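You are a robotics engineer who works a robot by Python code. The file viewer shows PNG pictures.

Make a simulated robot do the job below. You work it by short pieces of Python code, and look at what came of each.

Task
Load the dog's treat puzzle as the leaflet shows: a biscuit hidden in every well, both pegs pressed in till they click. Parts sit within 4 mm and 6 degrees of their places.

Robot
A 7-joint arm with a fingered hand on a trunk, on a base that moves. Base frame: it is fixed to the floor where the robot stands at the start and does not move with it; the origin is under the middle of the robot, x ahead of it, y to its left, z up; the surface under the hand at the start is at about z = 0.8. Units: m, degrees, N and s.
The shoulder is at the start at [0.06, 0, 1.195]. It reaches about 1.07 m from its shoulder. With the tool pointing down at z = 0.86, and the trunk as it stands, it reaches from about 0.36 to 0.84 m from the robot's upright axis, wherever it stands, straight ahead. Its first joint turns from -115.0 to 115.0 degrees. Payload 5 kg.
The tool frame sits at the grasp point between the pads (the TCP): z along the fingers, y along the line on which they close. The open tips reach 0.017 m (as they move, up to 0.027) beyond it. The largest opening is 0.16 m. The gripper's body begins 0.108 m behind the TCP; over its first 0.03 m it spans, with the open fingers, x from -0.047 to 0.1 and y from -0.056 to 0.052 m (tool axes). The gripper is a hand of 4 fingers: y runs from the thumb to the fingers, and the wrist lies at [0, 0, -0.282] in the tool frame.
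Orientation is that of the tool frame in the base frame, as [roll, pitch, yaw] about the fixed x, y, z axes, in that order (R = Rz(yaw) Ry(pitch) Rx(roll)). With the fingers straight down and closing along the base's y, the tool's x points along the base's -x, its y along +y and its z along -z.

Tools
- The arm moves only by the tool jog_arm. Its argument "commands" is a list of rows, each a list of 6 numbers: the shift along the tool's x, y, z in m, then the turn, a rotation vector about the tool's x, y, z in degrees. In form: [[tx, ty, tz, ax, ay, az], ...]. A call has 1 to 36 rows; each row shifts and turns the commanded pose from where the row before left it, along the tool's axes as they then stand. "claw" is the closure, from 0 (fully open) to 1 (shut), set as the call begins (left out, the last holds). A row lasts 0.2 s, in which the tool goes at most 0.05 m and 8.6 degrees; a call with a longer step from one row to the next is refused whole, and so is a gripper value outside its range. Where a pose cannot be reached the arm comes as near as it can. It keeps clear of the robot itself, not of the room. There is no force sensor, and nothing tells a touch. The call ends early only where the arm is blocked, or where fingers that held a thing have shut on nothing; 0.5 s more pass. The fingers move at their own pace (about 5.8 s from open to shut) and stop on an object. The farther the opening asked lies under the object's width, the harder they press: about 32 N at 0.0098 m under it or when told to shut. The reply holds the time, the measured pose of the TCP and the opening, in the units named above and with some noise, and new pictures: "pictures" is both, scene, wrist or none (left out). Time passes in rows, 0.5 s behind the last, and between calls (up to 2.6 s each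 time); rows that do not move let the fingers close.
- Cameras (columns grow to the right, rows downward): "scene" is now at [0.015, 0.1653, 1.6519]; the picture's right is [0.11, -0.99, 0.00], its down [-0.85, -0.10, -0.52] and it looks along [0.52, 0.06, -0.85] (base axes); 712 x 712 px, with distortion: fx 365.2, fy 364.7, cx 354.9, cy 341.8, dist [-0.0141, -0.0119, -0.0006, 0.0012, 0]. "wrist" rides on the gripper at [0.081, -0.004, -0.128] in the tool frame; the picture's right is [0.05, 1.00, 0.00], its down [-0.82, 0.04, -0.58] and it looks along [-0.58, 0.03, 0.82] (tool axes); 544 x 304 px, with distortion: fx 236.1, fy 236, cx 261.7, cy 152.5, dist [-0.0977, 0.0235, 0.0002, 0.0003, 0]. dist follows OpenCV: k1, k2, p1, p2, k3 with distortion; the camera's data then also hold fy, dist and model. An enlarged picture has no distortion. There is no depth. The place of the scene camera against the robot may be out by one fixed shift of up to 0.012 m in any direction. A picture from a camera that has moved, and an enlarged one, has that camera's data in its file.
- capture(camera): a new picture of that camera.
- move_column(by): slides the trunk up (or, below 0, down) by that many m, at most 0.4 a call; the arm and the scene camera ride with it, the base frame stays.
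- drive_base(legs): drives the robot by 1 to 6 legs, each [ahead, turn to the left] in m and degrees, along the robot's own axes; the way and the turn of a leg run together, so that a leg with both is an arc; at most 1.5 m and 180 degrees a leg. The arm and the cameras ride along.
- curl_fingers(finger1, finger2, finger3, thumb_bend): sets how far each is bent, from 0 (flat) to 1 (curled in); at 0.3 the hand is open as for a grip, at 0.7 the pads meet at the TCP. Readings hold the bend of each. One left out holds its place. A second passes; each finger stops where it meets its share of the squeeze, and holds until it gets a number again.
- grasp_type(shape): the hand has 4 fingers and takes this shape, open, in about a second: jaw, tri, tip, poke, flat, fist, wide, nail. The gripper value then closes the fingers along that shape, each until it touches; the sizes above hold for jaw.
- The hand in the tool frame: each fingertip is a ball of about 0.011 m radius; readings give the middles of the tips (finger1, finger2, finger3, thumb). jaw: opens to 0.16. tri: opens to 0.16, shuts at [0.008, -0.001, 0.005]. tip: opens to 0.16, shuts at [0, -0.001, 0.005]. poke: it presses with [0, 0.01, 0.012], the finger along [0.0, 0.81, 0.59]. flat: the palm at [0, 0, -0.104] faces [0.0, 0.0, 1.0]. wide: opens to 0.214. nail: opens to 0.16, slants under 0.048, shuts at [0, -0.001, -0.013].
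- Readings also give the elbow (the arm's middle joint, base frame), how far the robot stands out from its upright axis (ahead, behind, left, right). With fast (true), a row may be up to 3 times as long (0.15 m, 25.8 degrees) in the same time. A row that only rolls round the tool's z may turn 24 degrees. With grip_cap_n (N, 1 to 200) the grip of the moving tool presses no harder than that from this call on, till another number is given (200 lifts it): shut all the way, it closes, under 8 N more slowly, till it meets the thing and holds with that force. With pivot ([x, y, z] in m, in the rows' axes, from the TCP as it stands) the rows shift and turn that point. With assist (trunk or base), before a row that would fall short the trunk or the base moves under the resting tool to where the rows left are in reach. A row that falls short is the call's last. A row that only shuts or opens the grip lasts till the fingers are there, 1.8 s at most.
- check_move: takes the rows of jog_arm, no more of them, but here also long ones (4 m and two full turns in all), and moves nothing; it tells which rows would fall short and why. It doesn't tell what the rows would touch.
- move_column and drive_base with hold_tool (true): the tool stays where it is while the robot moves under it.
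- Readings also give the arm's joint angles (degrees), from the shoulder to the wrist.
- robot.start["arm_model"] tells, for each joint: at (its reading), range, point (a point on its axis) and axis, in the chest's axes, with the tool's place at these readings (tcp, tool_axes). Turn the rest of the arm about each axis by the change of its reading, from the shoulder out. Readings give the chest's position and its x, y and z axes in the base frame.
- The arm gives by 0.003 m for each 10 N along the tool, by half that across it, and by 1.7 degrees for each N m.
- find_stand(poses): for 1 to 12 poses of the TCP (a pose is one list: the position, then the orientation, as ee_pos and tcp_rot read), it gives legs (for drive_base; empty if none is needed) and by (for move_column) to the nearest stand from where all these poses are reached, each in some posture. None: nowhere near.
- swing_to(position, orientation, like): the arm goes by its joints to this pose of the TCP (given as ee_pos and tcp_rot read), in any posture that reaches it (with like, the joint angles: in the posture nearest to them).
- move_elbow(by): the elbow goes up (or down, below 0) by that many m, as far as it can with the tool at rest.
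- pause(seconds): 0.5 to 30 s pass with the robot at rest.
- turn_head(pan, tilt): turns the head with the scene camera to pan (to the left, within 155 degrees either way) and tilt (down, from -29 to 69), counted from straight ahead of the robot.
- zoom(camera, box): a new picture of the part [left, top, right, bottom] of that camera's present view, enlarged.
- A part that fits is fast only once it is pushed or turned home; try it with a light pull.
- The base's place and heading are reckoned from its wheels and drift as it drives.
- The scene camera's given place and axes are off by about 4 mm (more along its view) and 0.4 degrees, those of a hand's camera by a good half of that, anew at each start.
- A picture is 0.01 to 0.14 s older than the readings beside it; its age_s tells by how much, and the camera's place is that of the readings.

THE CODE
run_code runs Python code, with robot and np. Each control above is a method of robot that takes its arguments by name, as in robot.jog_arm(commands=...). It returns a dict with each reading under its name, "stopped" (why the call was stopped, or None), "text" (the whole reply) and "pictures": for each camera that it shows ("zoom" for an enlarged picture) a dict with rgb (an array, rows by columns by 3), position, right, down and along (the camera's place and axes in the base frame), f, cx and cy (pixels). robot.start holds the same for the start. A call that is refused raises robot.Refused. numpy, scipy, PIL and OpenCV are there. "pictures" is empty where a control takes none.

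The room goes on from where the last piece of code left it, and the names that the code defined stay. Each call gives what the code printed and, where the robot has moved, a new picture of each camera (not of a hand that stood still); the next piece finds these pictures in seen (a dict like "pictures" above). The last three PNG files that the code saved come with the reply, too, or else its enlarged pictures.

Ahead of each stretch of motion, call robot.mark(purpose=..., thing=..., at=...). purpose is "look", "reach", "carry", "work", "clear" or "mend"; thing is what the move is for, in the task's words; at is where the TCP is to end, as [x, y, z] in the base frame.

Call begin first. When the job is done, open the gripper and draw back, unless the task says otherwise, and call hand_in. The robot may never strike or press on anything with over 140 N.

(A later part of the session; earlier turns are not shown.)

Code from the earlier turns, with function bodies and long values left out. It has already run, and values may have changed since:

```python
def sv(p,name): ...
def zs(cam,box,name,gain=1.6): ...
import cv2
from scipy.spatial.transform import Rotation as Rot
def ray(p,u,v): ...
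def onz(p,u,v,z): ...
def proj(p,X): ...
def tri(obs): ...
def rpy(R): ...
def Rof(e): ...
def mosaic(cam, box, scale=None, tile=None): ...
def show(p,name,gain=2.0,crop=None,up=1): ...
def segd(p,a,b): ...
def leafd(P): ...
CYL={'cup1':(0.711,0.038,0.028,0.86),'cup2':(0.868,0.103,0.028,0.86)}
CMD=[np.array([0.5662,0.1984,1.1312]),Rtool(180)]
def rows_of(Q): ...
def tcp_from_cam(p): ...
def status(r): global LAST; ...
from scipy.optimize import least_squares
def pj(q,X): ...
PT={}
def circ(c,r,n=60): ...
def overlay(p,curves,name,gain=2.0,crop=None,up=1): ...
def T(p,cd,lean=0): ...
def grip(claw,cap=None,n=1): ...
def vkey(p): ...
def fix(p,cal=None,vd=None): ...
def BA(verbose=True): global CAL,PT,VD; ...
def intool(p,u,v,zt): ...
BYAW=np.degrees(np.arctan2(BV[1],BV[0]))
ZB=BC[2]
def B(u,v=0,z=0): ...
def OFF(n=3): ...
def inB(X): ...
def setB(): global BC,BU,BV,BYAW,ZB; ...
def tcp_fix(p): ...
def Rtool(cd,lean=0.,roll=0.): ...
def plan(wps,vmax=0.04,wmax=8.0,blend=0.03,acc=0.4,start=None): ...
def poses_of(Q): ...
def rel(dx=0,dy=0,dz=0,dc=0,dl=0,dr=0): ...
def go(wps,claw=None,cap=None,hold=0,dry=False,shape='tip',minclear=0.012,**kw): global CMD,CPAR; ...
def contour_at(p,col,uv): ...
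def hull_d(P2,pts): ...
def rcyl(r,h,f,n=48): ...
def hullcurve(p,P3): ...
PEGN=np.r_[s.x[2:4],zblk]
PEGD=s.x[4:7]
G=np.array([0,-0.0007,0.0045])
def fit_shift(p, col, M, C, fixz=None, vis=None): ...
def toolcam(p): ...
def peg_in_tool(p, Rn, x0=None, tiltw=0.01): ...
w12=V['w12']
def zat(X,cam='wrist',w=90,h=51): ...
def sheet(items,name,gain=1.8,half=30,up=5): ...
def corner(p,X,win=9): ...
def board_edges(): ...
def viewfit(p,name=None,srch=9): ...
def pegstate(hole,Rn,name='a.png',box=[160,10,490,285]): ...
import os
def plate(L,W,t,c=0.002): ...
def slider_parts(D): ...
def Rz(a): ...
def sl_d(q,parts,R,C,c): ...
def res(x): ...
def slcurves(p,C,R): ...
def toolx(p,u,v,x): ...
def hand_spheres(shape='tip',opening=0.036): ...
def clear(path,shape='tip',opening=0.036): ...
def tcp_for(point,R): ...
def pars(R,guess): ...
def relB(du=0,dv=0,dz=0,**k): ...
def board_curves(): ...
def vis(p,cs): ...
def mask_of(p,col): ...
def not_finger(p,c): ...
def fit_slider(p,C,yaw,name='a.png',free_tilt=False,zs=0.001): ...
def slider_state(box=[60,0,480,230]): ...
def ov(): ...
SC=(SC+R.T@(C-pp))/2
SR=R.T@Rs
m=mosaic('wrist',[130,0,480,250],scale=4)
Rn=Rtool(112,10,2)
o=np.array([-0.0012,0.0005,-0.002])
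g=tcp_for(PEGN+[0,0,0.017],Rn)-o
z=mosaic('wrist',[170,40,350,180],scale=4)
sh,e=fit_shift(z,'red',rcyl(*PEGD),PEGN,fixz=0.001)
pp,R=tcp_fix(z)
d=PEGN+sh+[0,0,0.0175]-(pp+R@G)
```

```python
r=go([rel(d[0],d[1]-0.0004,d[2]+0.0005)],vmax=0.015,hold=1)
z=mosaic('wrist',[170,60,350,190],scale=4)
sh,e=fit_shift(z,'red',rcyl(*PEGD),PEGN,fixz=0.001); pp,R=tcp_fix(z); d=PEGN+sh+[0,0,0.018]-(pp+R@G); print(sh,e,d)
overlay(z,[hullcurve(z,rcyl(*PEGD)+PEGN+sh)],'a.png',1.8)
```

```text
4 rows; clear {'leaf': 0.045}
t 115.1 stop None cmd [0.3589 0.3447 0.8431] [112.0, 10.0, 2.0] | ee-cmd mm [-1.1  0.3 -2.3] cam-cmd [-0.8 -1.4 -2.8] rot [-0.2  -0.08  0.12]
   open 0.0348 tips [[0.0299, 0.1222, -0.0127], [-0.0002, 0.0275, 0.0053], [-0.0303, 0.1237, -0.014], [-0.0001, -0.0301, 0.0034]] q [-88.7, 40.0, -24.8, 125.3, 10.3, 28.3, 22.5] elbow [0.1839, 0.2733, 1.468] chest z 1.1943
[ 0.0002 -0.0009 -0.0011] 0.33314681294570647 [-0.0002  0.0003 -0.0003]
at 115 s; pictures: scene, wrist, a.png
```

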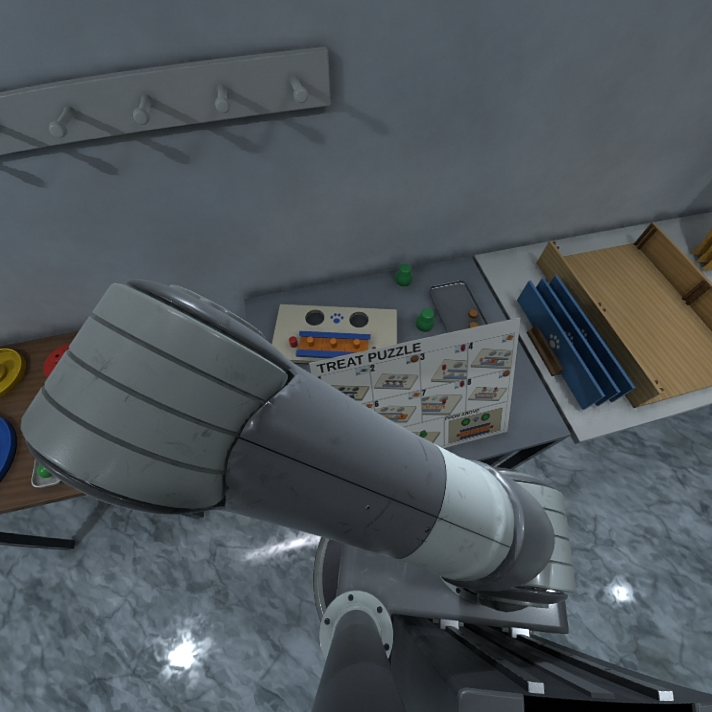

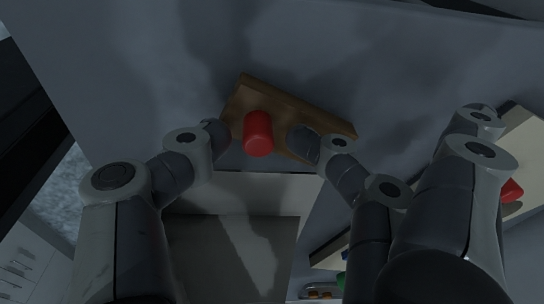

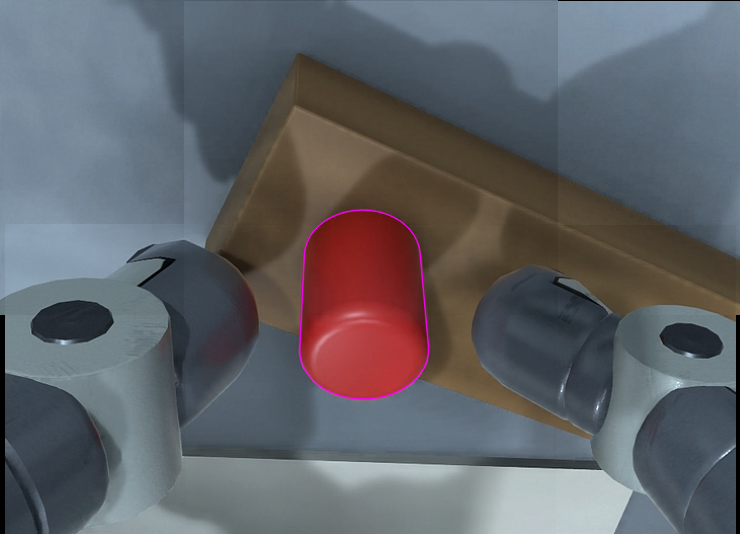

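```python
r=grip(1,cap=20)
assert 0.014<r['opening']<0.023
z=mosaic('wrist',[200,80,320,180],scale=5,tile=(120,68)); PB,_,_=peg_in_tool(z,Rn,tiltw=0.001); print(PB,peg_in_tool(z,Rn,tiltw=1))
Rp=Rtool(96,10,2); o=np.array([-0.0004,-0.0005,-0.0022])
g=PT['hR']+[0,0,0.012+0.005]-Rp@PB-o; print(g)
IGN={'pegN','board','block'}
robot.mark(purpose='carry',thing='peg',at=[float(v) for v in g-[0,0,0.017]])
Q=plan([rel(dz=0.065),(0.45,0.39,0.912,108,10,2),(0.585,0.37,0.914,102,10,2),(g[0],g[1],0.91,96,10,2),(*g,96,10,2)],acc=0.18,blend=0.015); print(Q[:5,:3]-CMD[0])
r=go([rel(dz=0.065),(0.45,0.39,0.912,108,10,2),(0.585,0.37,0.914,102,10,2),(g[0],g[1],0.91,96,10,2),(*g,96,10,2)],acc=0.18,blend=0.015,hold=1)
del CYL['pegN']
z=pegstate(PT['hR'],Rp,box=[130,0,490,200])
```

```text
t 116.6 stop None cmd [0.3589 0.3447 0.8431] [112.0, 10.0, 2.0] | ee-cmd mm [-1.2  0.3 -2.3] cam-cmd [-0.9 -1.3 -2.8] rot [-0.19 -0.08  0.12]
   open 0.0171 tips [[0.0294, 0.1109, -0.0023], [0.0002, 0.0168, 0.0054], [-0.0297, 0.109, -0.0015], [0.0, -0.0198, 0.003]] q [-88.7, 40.0, -24.8, 125.3, 10.3, 28.3, 22.5] elbow [0.1839, 0.2733, 1.468] chest z 1.1943
[ 0.0036 -0.0013  0.0211] (array([ 0.0033, -0.0014,  0.0231]), array([5.1723, 4.0502]), np.float64(0.9098174635576157))
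[0.6038 0.1734 0.8653]
[[0.     0.     0.0071]
 [0.     0.     0.0213]
 [0.     0.     0.0426]
 [0.0095 0.0047 0.0651]
 [0.0412 0.0205 0.0668]]
19 rows; clear {'leaf': 0.039, 'pegL': 0.048, 'knob0': 0.047, 'knob1': 0.045, 'knob2': 0.034}
t 121.0 stop None cmd [0.6038 0.1734 0.8653] [96.0, 10.0, 2.0] | ee-cmd mm [-0.9  0.3 -3.4] cam-cmd [-1.   0.8 -2.1] rot [-0.09 -0.13 -0.11]
   open 0.0172 tips [[0.0297, 0.0968, 0.005], [0.0002, 0.0168, 0.0054], [-0.0297, 0.1033, 0.0009], [0.0, -0.0198, 0.003]] q [-52.1, 42.4, -29.3, 115.4, 10.2, 34.3, -2.5] elbow [0.353, 0.2179, 1.4605] chest z 1.194
viewfit n 85 med 0.27 mm [ 1.06 -0.6  -0.63] deg [-0.08 -0.09  0.1 ] tcp-cmd [ 0.36  0.11 -2.52]
peg in tool [ 0.0014 -0.002   0.024 ] free (array([ 0.0018, -0.002 ,  0.024 ]), array([1.9437, 3.5128]), np.float64(1.1017333776796363)) 
 head base - hole mm [ 0.57 -2.17 14.2 ] height if on axis [16.3319]
at 121 s; pictures: scene, wrist, b.png, a.png
```

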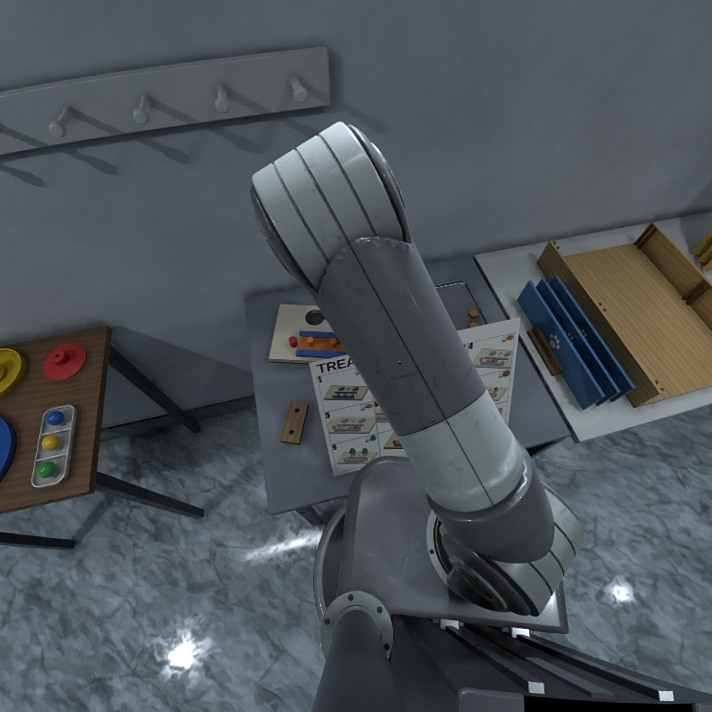

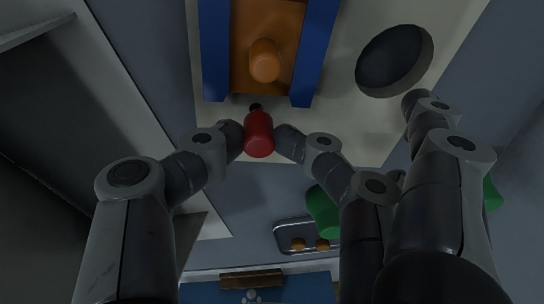

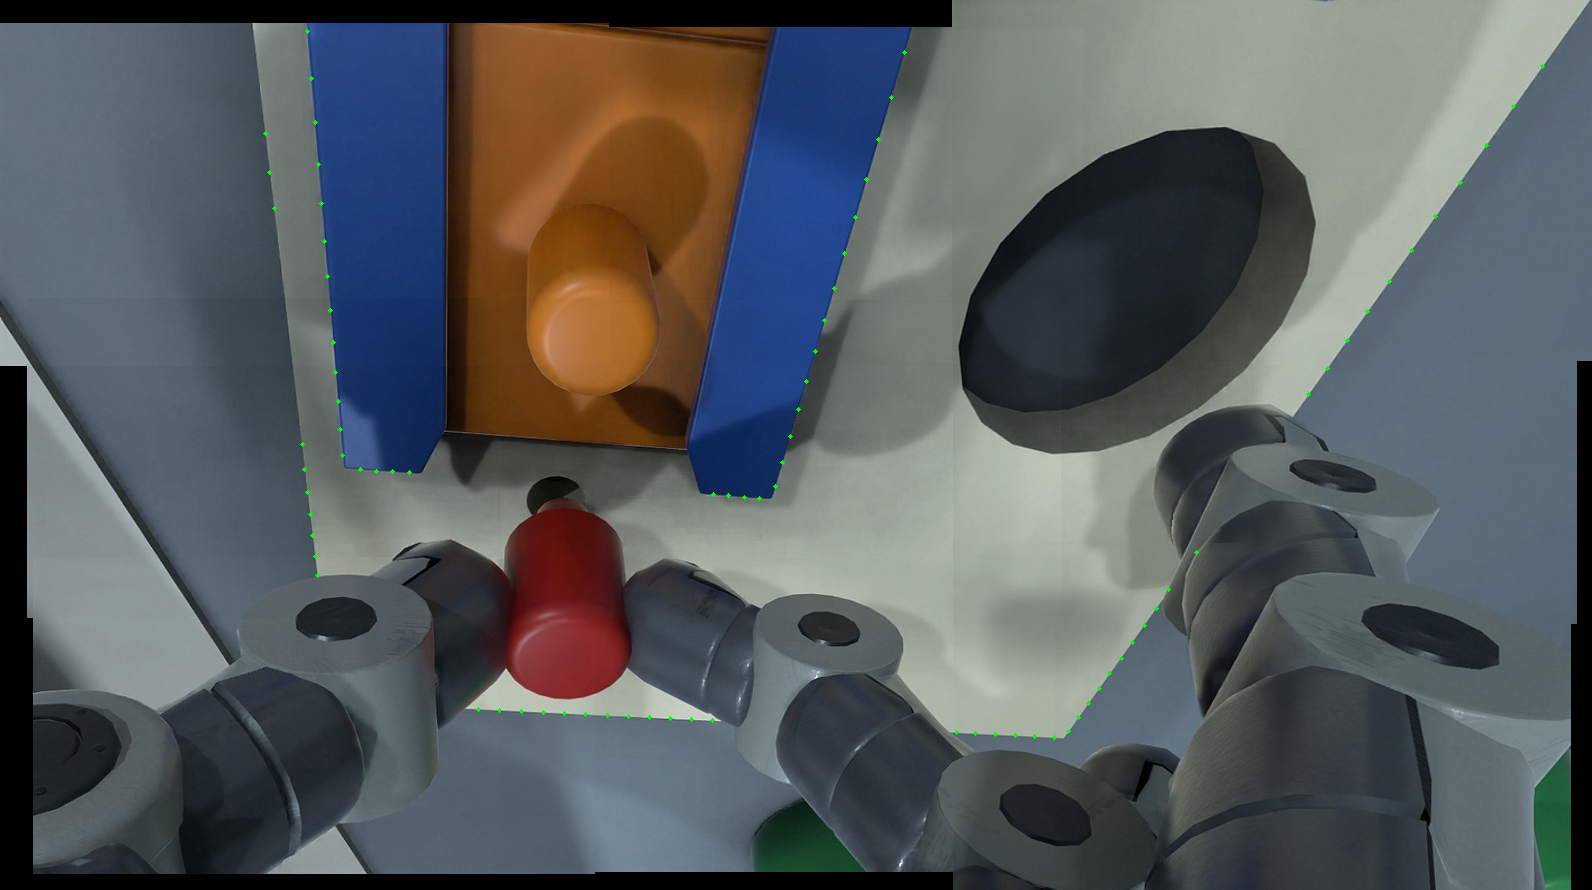

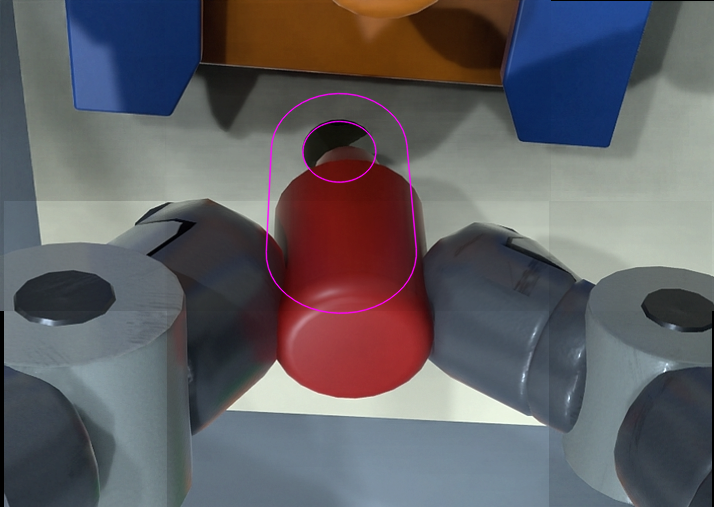

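```python
PIN=np.vstack([circ([0,0,0],0.005,32),circ([0,0,-0.0103],0.005,32),circ([0,0,-0.012],0.0036,32)])
def peg_fit2(p,Rn,gh):
    q=toolcam(p); im=cv2.GaussianBlur(p['rgb'].astype(np.float32),(0,0),0.8)
    m=((im[...,0]>1.55*im[...,1])&(im[...,0]>1.5*im[...,2])&(im[...,1]<1.6*im[...,2]+4)&(im[...,0]>12)).astype(np.uint8)
    cs,_=cv2.findContours(m,cv2.RETR_EXTERNAL,cv2.CHAIN_APPROX_NONE); uv=pj(q,G)
    c=max(cs,key=lambda c:cv2.pointPolygonTest(c,(float(uv[0]),float(uv[1])),True))[::2,0].astype(float); c=c[not_finger(p,c)]
    def tf(x,M): return ((M-[0,0,gh])@Rot.from_rotvec([x[3],x[4],0]).as_matrix().T)@Rn+G+x[:3]
    f=lambda x: np.r_[np.minimum(hull_d(pj(q,tf(x,rcyl(*PEGD))),c),hull_d(pj(q,tf(x,PIN)),c))+x[5],np.tile([x[0]/0.0005,x[2]/0.0005],12),x[3:5]/0.03]
    s=least_squares(f,np.zeros(6),loss='soft_l1',x_scale=[1e-3]*3+[0.02,0.02,1]); x=s.x
    print('shift',x[:3]*1e3,'tilt',np.degrees(x[3:5]),'bias',x[5],'med',np.median(np.abs(s.fun)))
    return tf(x,np.array([[0,0,0.],[0,0,-0.012]]))
bt=peg_fit2(w12,Rtool(90,10,2),0.0165); pp,R=tcp_fix(w12); print((pp+bt@R.T-PT['hL'])*1e3)
bt=peg_fit2(z,Rp,0.018); pp,R=tcp_fix(z); print((pp+bt@R.T-PT['hR'])*1e3)
show(z,'a.png',2.5,crop=[260,100,440,240],up=4)
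```

```text
shift [-0.8492 -0.0014 -0.7895] tilt [ 0.9959 -0.2469] bias -0.20011988797917307 med 1.4056939194254425
[[ 0.4884  0.2831 17.8886]
 [ 0.561   0.518   5.8912]]
shift [-0.3471  0.4341 -0.4794] tilt [1.1523 1.3549] bias 1.5526433476248076 med 0.9587362216872928
[[ 0.9778  0.0719 16.2642]
 [ 0.7394  0.2781  4.2684]]
a.png (560, 720, 3)
at 121 s; pictures: a.png
```

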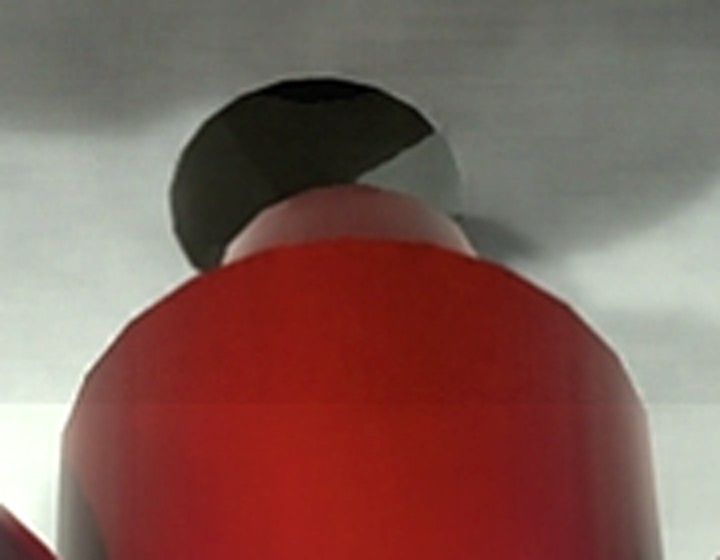

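```python
r=go([rel(-0.00105,-0.0002,-0.002),rel(-0.00105,-0.0002,-0.0095)],vmax=0.004,blend=0.001,hold=1)
z=pegstate(PT['hR'],Rp,box=[130,0,490,200]); os.remove('b.png')
bt=peg_fit2(z,Rp,0.018); pp,R=tcp_fix(z); print((pp+bt@R.T-PT['hR'])*1e3)
```

```text
5 rows; clear {'leaf': 0.036, 'knob2': 0.033}
t 122.2 stop None cmd [0.6027 0.1732 0.8558] [96.0, 10.0, 2.0] | ee-cmd mm [-0.9  0.3 -1. ] cam-cmd [-0.7  0.3  0. ] rot [-0.04 -0.11 -0.07]
   open 0.0172 tips [[0.0297, 0.0968, 0.005], [0.0002, 0.0168, 0.0054], [-0.0297, 0.1033, 0.0009], [0.0, -0.0198, 0.003]] q [-51.6, 43.3, -28.7, 115.4, 10.9, 33.2, -2.3] elbow [0.3557, 0.2165, 1.4512] chest z 1.194
viewfit n 80 med 0.28 mm [ 0.63  0.03 -1.36] deg [-0.16 -0.14  0.01] tcp-cmd [ 0.24  0.07 -0.98]
peg in tool [ 0.0022 -0.0019  0.0228] free (array([ 0.0023, -0.0019,  0.0229]), array([0.8366, 2.9025]), np.float64(1.1251103961108448)) 
 head base - hole mm [-0.65 -1.44  7.3 ] height if on axis [8.5591]
shift [-0.1764  0.3677 -0.2834] tilt [-1.5075  0.3556] bias -0.4530245877398508 med 0.5667694687162658
[[ 0.0637 -0.893   8.078 ]
 [ 0.04   -1.2505 -3.9167]]
at 122 s; pictures: scene, wrist, a.png
```

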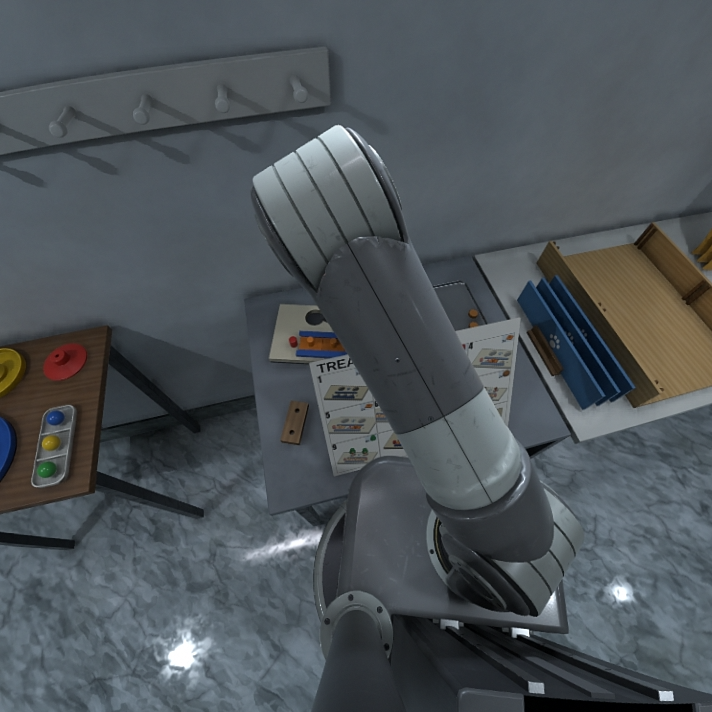

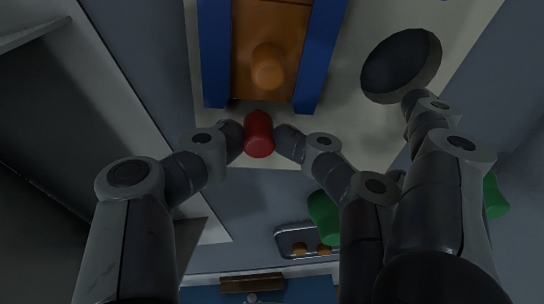

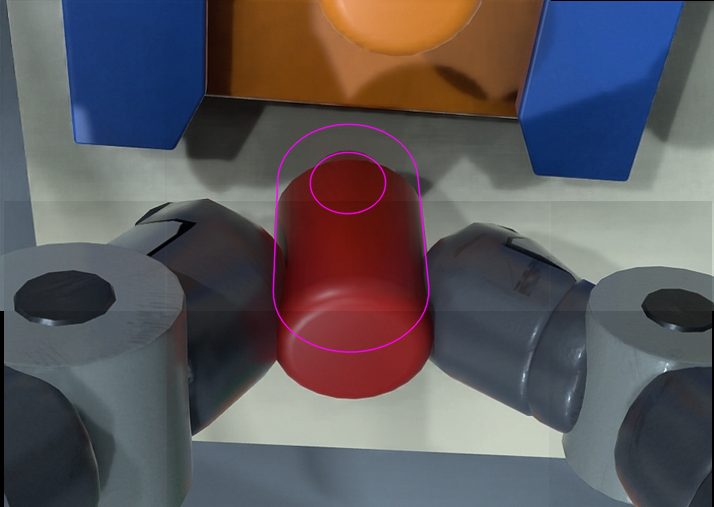

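```python
robot.mark(purpose='work',thing='peg',at=[float(v) for v in CMD[0]-[0,0,0.009]])
r=go([rel(0,0.0003,-0.016)],vmax=0.003,hold=1)
z=pegstate(PT['hR'],Rp,box=[130,0,490,200]); os.remove('b.png')
```

```text
8 rows; clear {'leaf': 0.034, 'knob2': 0.033}
t 124.1 stop None cmd [0.6027 0.1735 0.8398] [96.0, 10.0, 2.0] | ee-cmd mm [-1.4  0.7  3.5] cam-cmd [-1.2  0.2  5. ] rot [-0.09 -0.23 -0.15]
   open 0.0177 tips [[0.0297, 0.0968, 0.005], [0.0004, 0.0175, 0.0051], [-0.0304, 0.1056, 0.0005], [0.0, -0.0198, 0.003]] q [-50.9, 44.5, -27.8, 115.1, 11.8, 31.8, -2.1] elbow [0.3624, 0.2175, 1.4466] chest z 1.1954
viewfit n 76 med 0.28 mm [ 0.78 -0.2  -0.25] deg [-0.05 -0.17  0.1 ] tcp-cmd [ 0.11 -0.04  4.87]
peg in tool [ 0.0025 -0.001   0.0211] free (array([ 0.0025, -0.0011,  0.0209]), array([-0.4277,  0.6927]), np.float64(0.7756954469776609)) 
 head base - hole mm [ 0.02 -0.49 -1.14] height if on axis [-0.641]
at 124 s; pictures: scene, wrist, a.png
```

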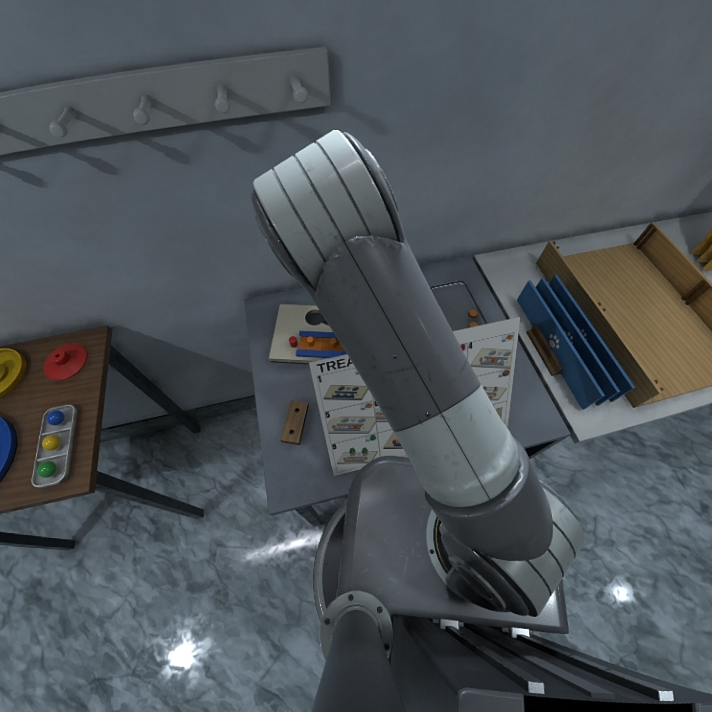

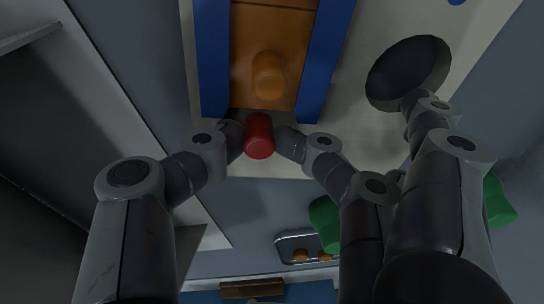

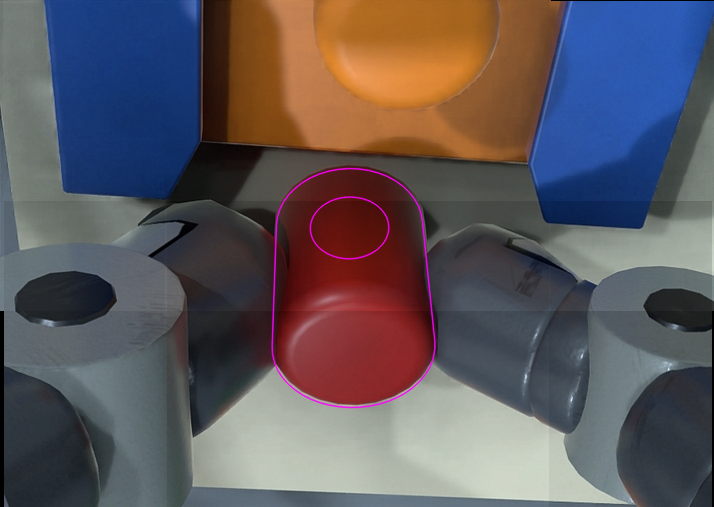

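```python
r=go([rel(0,0,0.0108)],vmax=0.005,hold=1)
z=pegstate(PT['hR'],Rp,box=[130,0,490,200]); os.remove('b.png')
```

```text
5 rows; clear {'leaf': 0.034, 'knob2': 0.033}
t 125.6 stop None cmd [0.6027 0.1735 0.8506] [96.0, 10.0, 2.0] | ee-cmd mm [-0.8 -0.3 -4.3] cam-cmd [-0.4 -0.  -3.2] rot [-0.16 -0.14 -0.15]
   open 0.0167 tips [[0.0297, 0.0968, 0.005], [0.0004, 0.0168, 0.0054], [-0.0304, 0.1056, 0.0005], [0.0006, -0.0202, 0.0041]] q [-50.9, 44.1, -27.9, 115.3, 11.5, 32.2, -2.2] elbow [0.3596, 0.2201, 1.4464] chest z 1.1946
viewfit n 73 med 0.26 mm [ 0.49 -0.53 -0.84] deg [-0.02 -0.05  0.14] tcp-cmd [ 0.39 -0.53 -4.02]
peg in tool [ 0.0036 -0.0012  0.0215] free (array([ 0.0033, -0.0019,  0.0224]), array([1.3998, 2.3608]), np.float64(1.3411161532677411)) 
 head base - hole mm [-0.02 -0.01  0.09] height if on axis [0.0437]
at 126 s; pictures: scene, wrist, a.png
```

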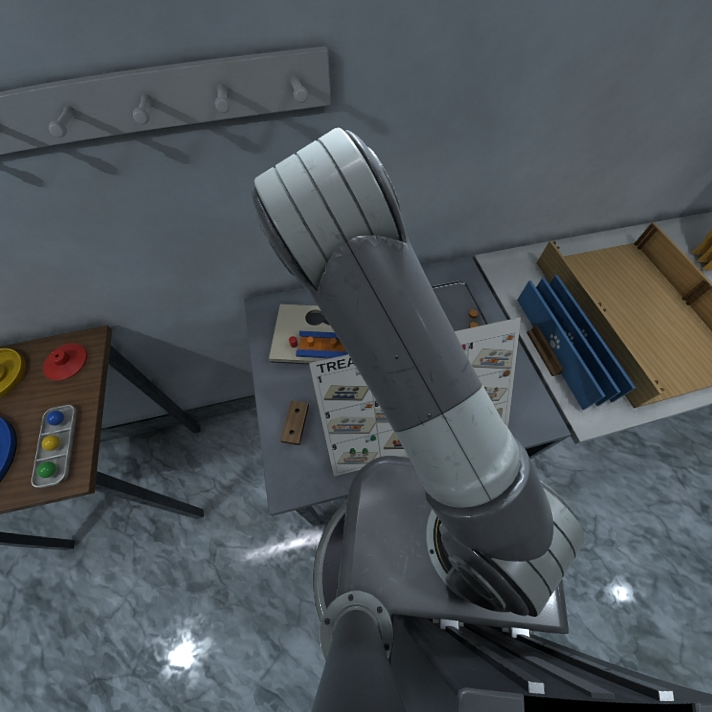

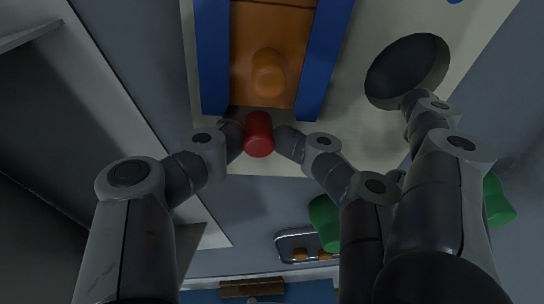

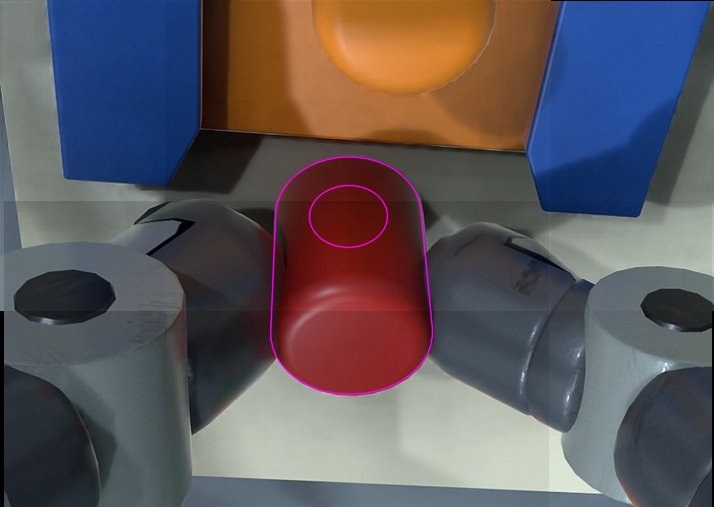

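```python
r=go([rel(0,0,0.0018)],vmax=0.005,hold=1)
z=pegstate(PT['hR'],Rp,box=[130,0,490,200]); os.remove('b.png')
```

```text
2 rows; clear {'leaf': 0.036, 'knob2': 0.033}
t 126.3 stop None cmd [0.6027 0.1735 0.8524] [96.0, 10.0, 2.0] | ee-cmd mm [-1.1  0.1 -4.8] cam-cmd [-0.5  0.2 -3.9] rot [-0.03  0.08 -0.04]
   open 0.016 tips [[0.0297, 0.0968, 0.005], [0.0004, 0.0168, 0.0054], [-0.0304, 0.1056, 0.0005], [0.0006, -0.0202, 0.0041]] q [-51.1, 44.0, -28.0, 115.2, 11.3, 32.4, -2.2] elbow [0.3583, 0.2181, 1.4531] chest z 1.1947
viewfit n 73 med 0.24 mm [ 0.53 -0.13 -0.83] deg [-0.19 -0.27  0.  ] tcp-cmd [ 0.59 -0.31 -4.35]
peg in tool [ 0.0035 -0.0013  0.0217] free (array([ 0.0035, -0.0014,  0.0216]), array([-0.5901,  0.2656]), np.float64(1.0653511238657956)) 
 head base - hole mm [0.07 0.07 1.38] height if on axis [1.2546]
at 126 s; pictures: scene, wrist, a.png
```

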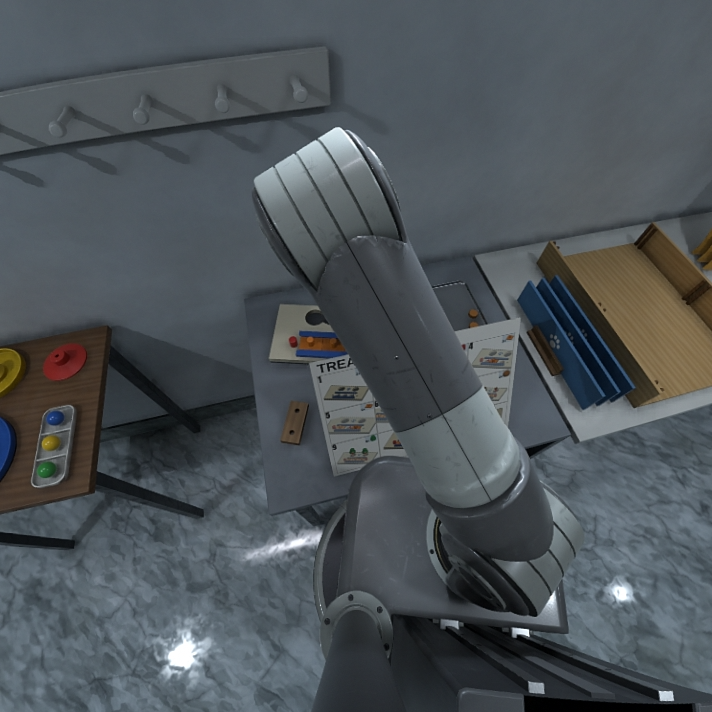

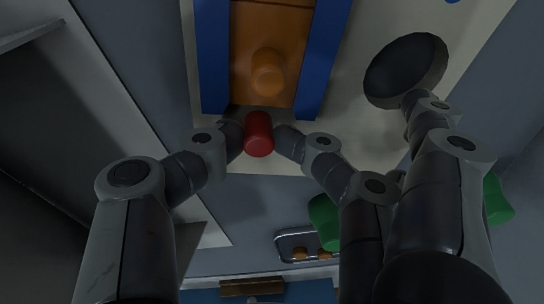

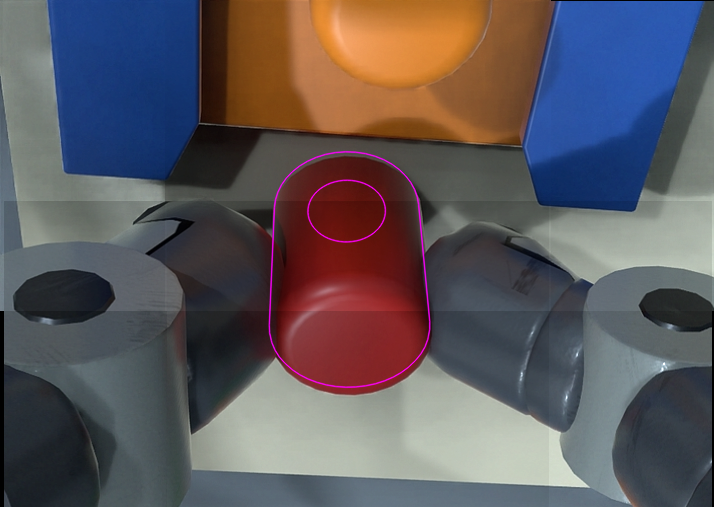

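```python
robot.mark(purpose='mend',thing='peg',at=[float(v) for v in CMD[0]+[0,0,0.016]])
r=go([rel(0,0,0.005)],vmax=0.004,hold=1,claw=1,cap=200)
z=pegstate(PT['hR'],Rp,box=[130,0,490,200]); os.remove('b.png')
r=go([rel(0,0,0.012)],vmax=0.006,hold=1)
z=pegstate(PT['hR'],Rp,box=[130,0,490,200]); os.remove('b.png')
bt=peg_fit2(z,Rp,0.0175); pp,R=tcp_fix(z); print((pp+bt@R.T-PT['hR'])*1e3)
```

```text
3 rows; clear {'leaf': 0.036, 'knob2': 0.033}
t 127.3 stop None cmd [0.6027 0.1735 0.8574] [96.0, 10.0, 2.0] | ee-cmd mm [-0.4 -0.1 -1.3] cam-cmd [-1.3 -0.  -2.2] rot [-0.   -0.14 -0.12]
   open 0.0157 tips [[0.0299, 0.0953, 0.0032], [0.0004, 0.0168, 0.0054], [-0.0304, 0.1056, 0.0005], [0.0003, -0.0196, 0.0033]] q [-51.5, 43.2, -28.5, 115.4, 10.7, 33.2, -2.2] elbow [0.3564, 0.2158, 1.4536] chest z 1.1948
viewfit n 52 med 0.08 mm [1.66 0.44 0.36] deg [-0.13  0.05  0.04] tcp-cmd [ 0.35  0.19 -1.62]
peg in tool [ 0.0032 -0.0012  0.0218] free (array([ 0.0027, -0.0014,  0.024 ]), array([5.618 , 3.0236]), np.float64(1.4575479902692337)) 
 head base - hole mm [-0.04  0.22  9.13] height if on axis [8.9321]
4 rows; clear {'leaf': 0.037, 'knob2': 0.033}
t 128.3 stop None cmd [0.6027 0.1735 0.8694] [96.0, 10.0, 2.0] | ee-cmd mm [-1.   0.4 -3.3] cam-cmd [-1.4  0.1 -2.3] rot [-0.02 -0.07 -0.07]
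   open 0.0157 tips [[0.0299, 0.0953, 0.0032], [0.0004, 0.0168, 0.0054], [-0.0304, 0.1056, 0.0005], [0.0003, -0.0196, 0.0033]] q [-52.2, 41.7, -29.4, 115.8, 9.6, 34.5, -2.1] elbow [0.3512, 0.214, 1.4585] chest z 1.1947
viewfit n 82 med 0.19 mm [ 0.71 -0.47 -0.38] deg [-0.09 -0.18  0.04] tcp-cmd [-0.29 -0.55 -2.45]
peg in tool [ 0.003 -0.001  0.022] free (array([ 0.0025, -0.0012,  0.0243]), array([5.9557, 2.7804]), np.float64(1.42698471971282)) 
 head base - hole mm [-0.39 -0.7  20.14] height if on axis [20.7398]
shift [-0.0136  0.4996 -0.196 ] tilt [0.6283 1.3914] bias 1.253906548467266 med 0.849793153405737
[[-0.6659 -0.3528 20.5947]
 [-0.9042 -0.2448  8.5975]]
at 128 s; pictures: scene, wrist, a.png
```

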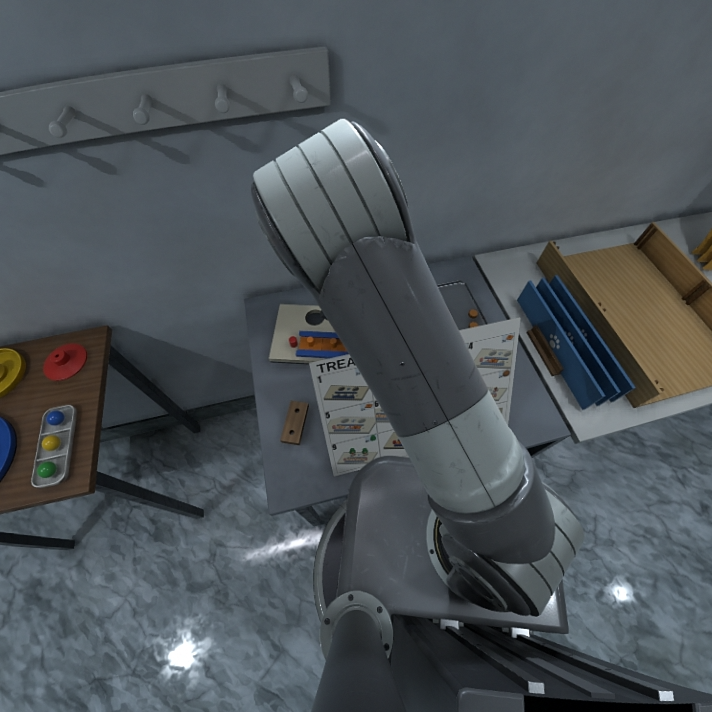

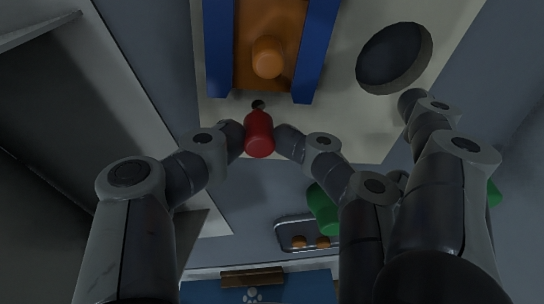

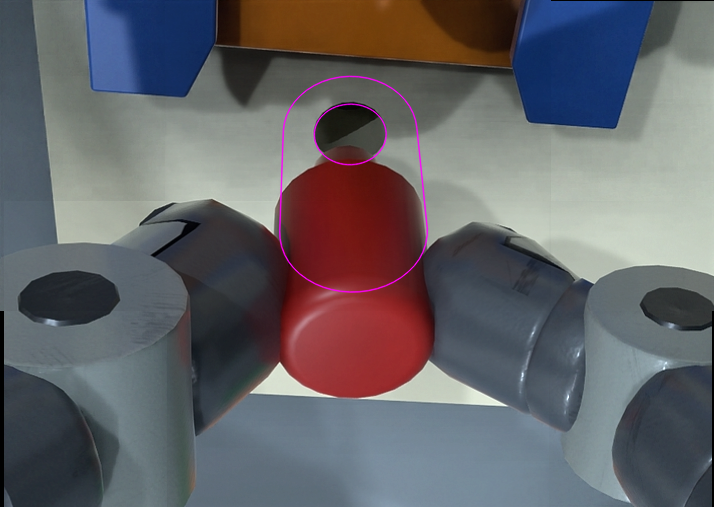

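```python
robot.mark(purpose='work',thing='peg',at=[float(CMD[0][0]),float(CMD[0][1]),0.846])
r=go([rel(0.0003,0.0001,0.853-CMD[0][2])],vmax=0.005,hold=1)
z=pegstate(PT['hR'],Rp,box=[130,0,490,200]); os.remove('b.png')
r=go([rel(0,0,-0.003)],vmax=0.003)
z=pegstate(PT['hR'],Rp,box=[130,0,490,200]); os.remove('b.png')
```

```text
6 rows; clear {'leaf': 0.036, 'knob2': 0.033}
t 130.2 stop None cmd [0.603  0.1736 0.853 ] [96.0, 10.0, 2.0] | ee-cmd mm [-0.8  0.4 -1.1] cam-cmd [ 0.3 -0.1 -0.2] rot [-0.02 -0.08 -0.04]
   open 0.0159 tips [[0.0299, 0.0953, 0.0032], [0.0004, 0.0168, 0.0054], [-0.03, 0.1046, -0.0004], [0.0003, -0.0196, 0.0033]] q [-51.2, 43.5, -28.2, 115.3, 10.8, 32.8, -2.0] elbow [0.3546, 0.2185, 1.4513] chest z 1.1947
viewfit n 79 med 0.3 mm [-0.55  0.15 -1.15] deg [-0.16 -0.17  0.02] tcp-cmd [ 0.15 -0.26 -1.02]
peg in tool [ 0.003  -0.0011  0.0218] free (array([ 0.0028, -0.0013,  0.0232]), array([4.0151, 2.6305]), np.float64(1.1369001667731595)) 
 head base - hole mm [ 0.18 -0.31  5.39] height if on axis [5.8136]
3 rows; clear {'leaf': 0.036, 'knob2': 0.033}
t 131.0 stop None cmd [0.603  0.1736 0.85  ] [96.0, 10.0, 2.0] | ee-cmd mm [0.6 0.8 0.6] cam-cmd [0.  1.  1.3] rot [ 0.01 -0.17 -0.08]
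   open 0.016 tips [[0.0299, 0.0953, 0.0032], [0.0004, 0.0168, 0.0054], [-0.03, 0.1046, -0.0004], [0.0003, -0.0196, 0.0033]] q [-51.1, 43.7, -28.0, 115.2, 10.9, 32.6, -2.0] elbow [0.36, 0.2201, 1.4519] chest z 1.1953
viewfit n 80 med 0.3 mm [-0.19 -0.9  -0.85] deg [-0.18 -0.1   0.08] tcp-cmd [ 0.17 -0.2   0.78]
peg in tool [ 0.002  -0.0017  0.0229] free (array([ 0.0028, -0.0012,  0.0229]), array([3.5744, 2.4941]), np.float64(1.0603816054781987)) 
 head base - hole mm [-0.18 -1.47  3.24] height if on axis [4.7078]
at 131 s; pictures: scene, wrist, a.png
```

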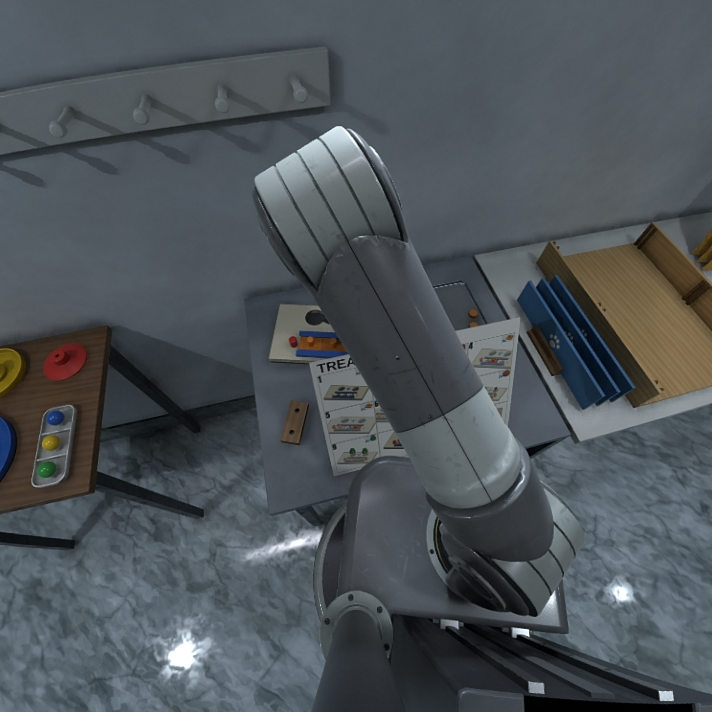

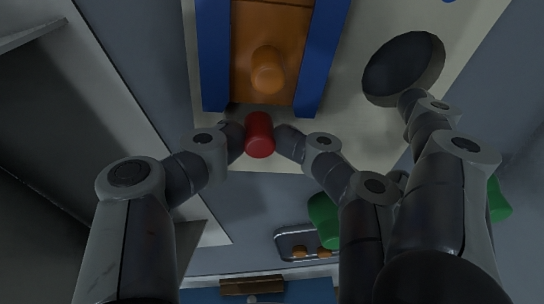

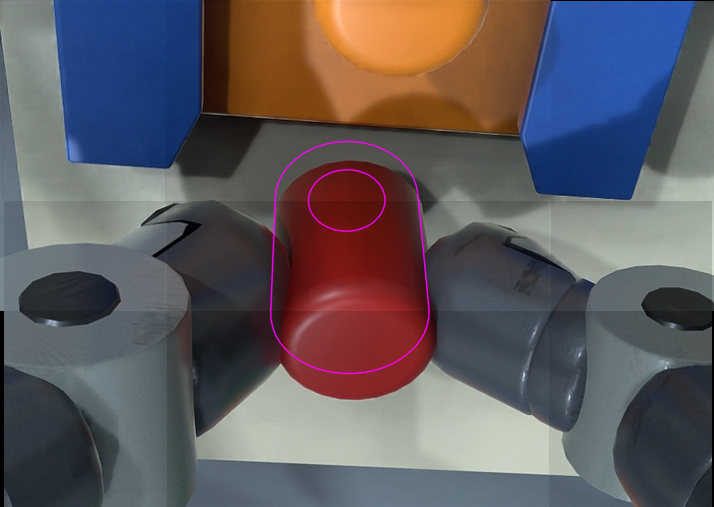

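```python
r=go([rel(0,0,-0.003)],vmax=0.003)
z=pegstate(PT['hR'],Rp,box=[130,0,490,200]); os.remove('b.png')
r=go([rel(0,0,-0.012)],vmax=0.004,hold=1)
z=pegstate(PT['hR'],Rp,box=[130,0,490,200],name='c.png'); os.remove('b.png')
```

```text
3 rows; clear {'leaf': 0.035, 'knob2': 0.033}
t 131.9 stop None cmd [0.603  0.1736 0.847 ] [96.0, 10.0, 2.0] | ee-cmd mm [-0.9 -0.1  0.6] cam-cmd [-0.5  0.6  2.2] rot [-0.15 -0.17 -0.06]
   open 0.0161 tips [[0.0299, 0.0953, 0.0032], [0.0004, 0.0168, 0.0054], [-0.03, 0.1046, -0.0004], [0.0003, -0.0196, 0.0033]] q [-51.0, 44.0, -27.8, 115.2, 11.1, 32.3, -1.9] elbow [0.3611, 0.2174, 1.447] chest z 1.1953
viewfit n 72 med 0.26 mm [ 0.39 -0.61 -1.54] deg [-0.06 -0.11  0.04] tcp-cmd [ 0.16 -0.06  0.83]
peg in tool [ 0.0026 -0.0013  0.022 ] free (array([ 0.0025, -0.0013,  0.0229]), array([2.7628, 3.0593]), np.float64(1.1337910309630956)) 
 head base - hole mm [ 0.13 -0.54  1.11] height if on axis [1.8127]
6 rows; clear {'leaf': 0.034, 'knob2': 0.033}
t 133.4 stop None cmd [0.603  0.1736 0.835 ] [96.0, 10.0, 2.0] | ee-cmd mm [0.2 0.1 9.1] cam-cmd [-1.4  1.5  8.9] rot [ 0.16 -0.48 -0.14]
   open 0.0181 tips [[0.0299, 0.0953, 0.0032], [0.0008, 0.0179, 0.005], [-0.03, 0.1046, -0.0004], [0.0003, -0.0196, 0.0033]] q [-50.6, 44.5, -27.4, 115.1, 11.6, 31.4, -1.7] elbow [0.3619, 0.2221, 1.446] chest z 1.1953
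viewfit n 79 med 0.24 mm [ 0.83 -1.32 -0.28] deg [-0.23 -0.09  0.08] tcp-cmd [-0.22 -0.23  9.07]
peg in tool [ 0.0024 -0.0009  0.0207] free (array([ 0.0023, -0.0009,  0.021 ]), array([0.6262, 1.6728]), np.float64(0.9514610277728934)) 
 head base - hole mm [ 0.15 -0.65 -1.39] height if on axis [-0.5944]
at 133 s; pictures: scene, wrist, a.png, c.png
```

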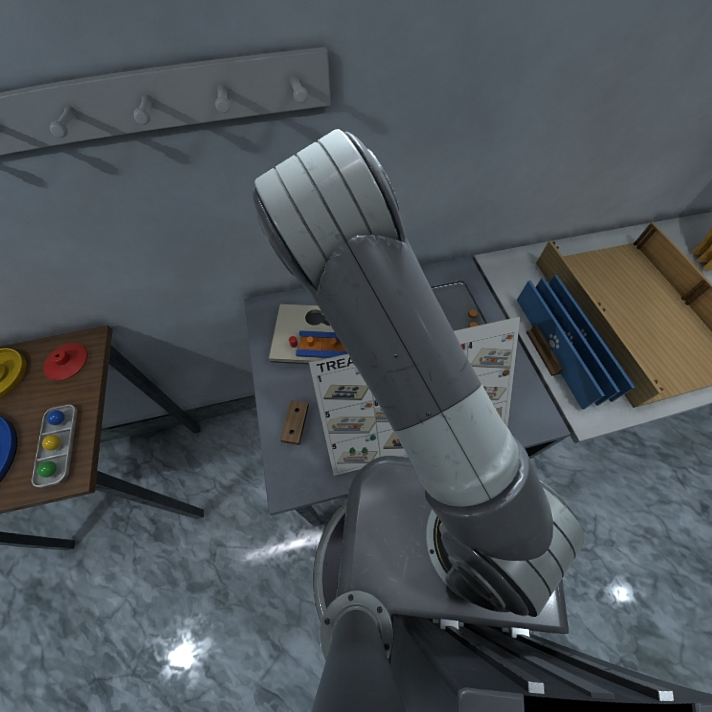

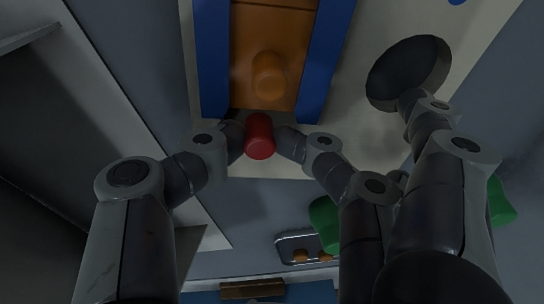

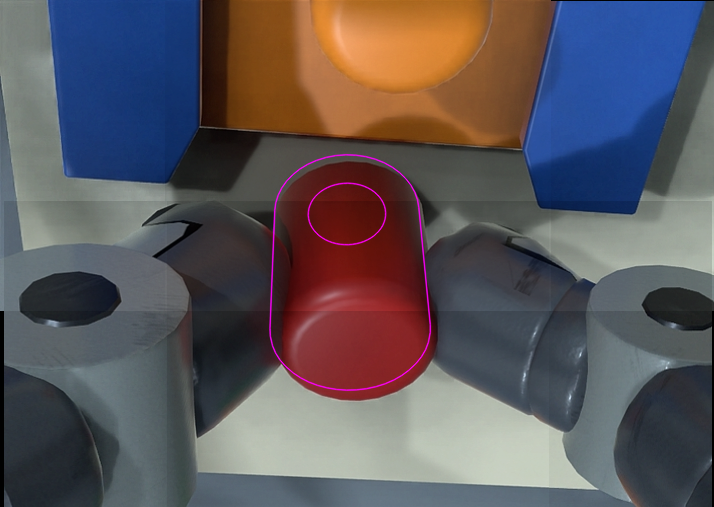

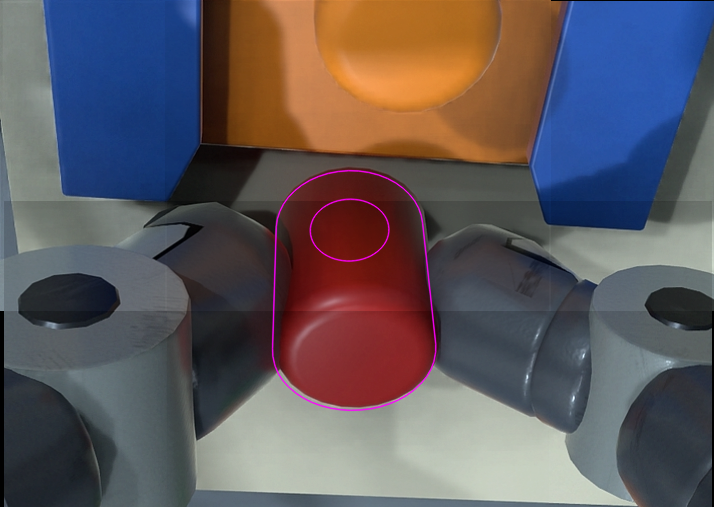

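```python
ZP=[z]
r=go([rel(0,0,0.8503-CMD[0][2])],vmax=0.005,hold=1)
z=pegstate(PT['hR'],Rp,box=[130,0,490,200]); os.remove('b.png'); ZP.append(z)
```

```text
6 rows; clear {'leaf': 0.034, 'knob2': 0.033}
t 134.9 stop None cmd [0.603  0.1736 0.8503] [96.0, 10.0, 2.0] | ee-cmd mm [-0.   0.2 -4.6] cam-cmd [-0.5  0.1 -3. ] rot [-0.17 -0.13 -0.07]
   open 0.0169 tips [[0.0299, 0.0953, 0.0032], [0.0, 0.0172, 0.0055], [-0.03, 0.1046, -0.0004], [0.0001, -0.0203, 0.0025]] q [-50.7, 44.1, -27.6, 115.2, 11.1, 32.0, -1.8] elbow [0.3623, 0.2178, 1.4466] chest z 1.1943
viewfit n 76 med 0.27 mm [ 0.57 -0.5  -1.31] deg [-0.03 -0.1   0.08] tcp-cmd [ 0.38 -0.43 -4.26]
peg in tool [ 0.0014 -0.0021  0.0239] free (array([ 0.0029, -0.0015,  0.0233]), array([4.7586, 2.8488]), np.float64(1.2155003503082522)) 
 head base - hole mm [-0.25 -2.48 -2.4 ] height if on axis [-0.0329]
at 135 s; pictures: scene, wrist, a.png
```

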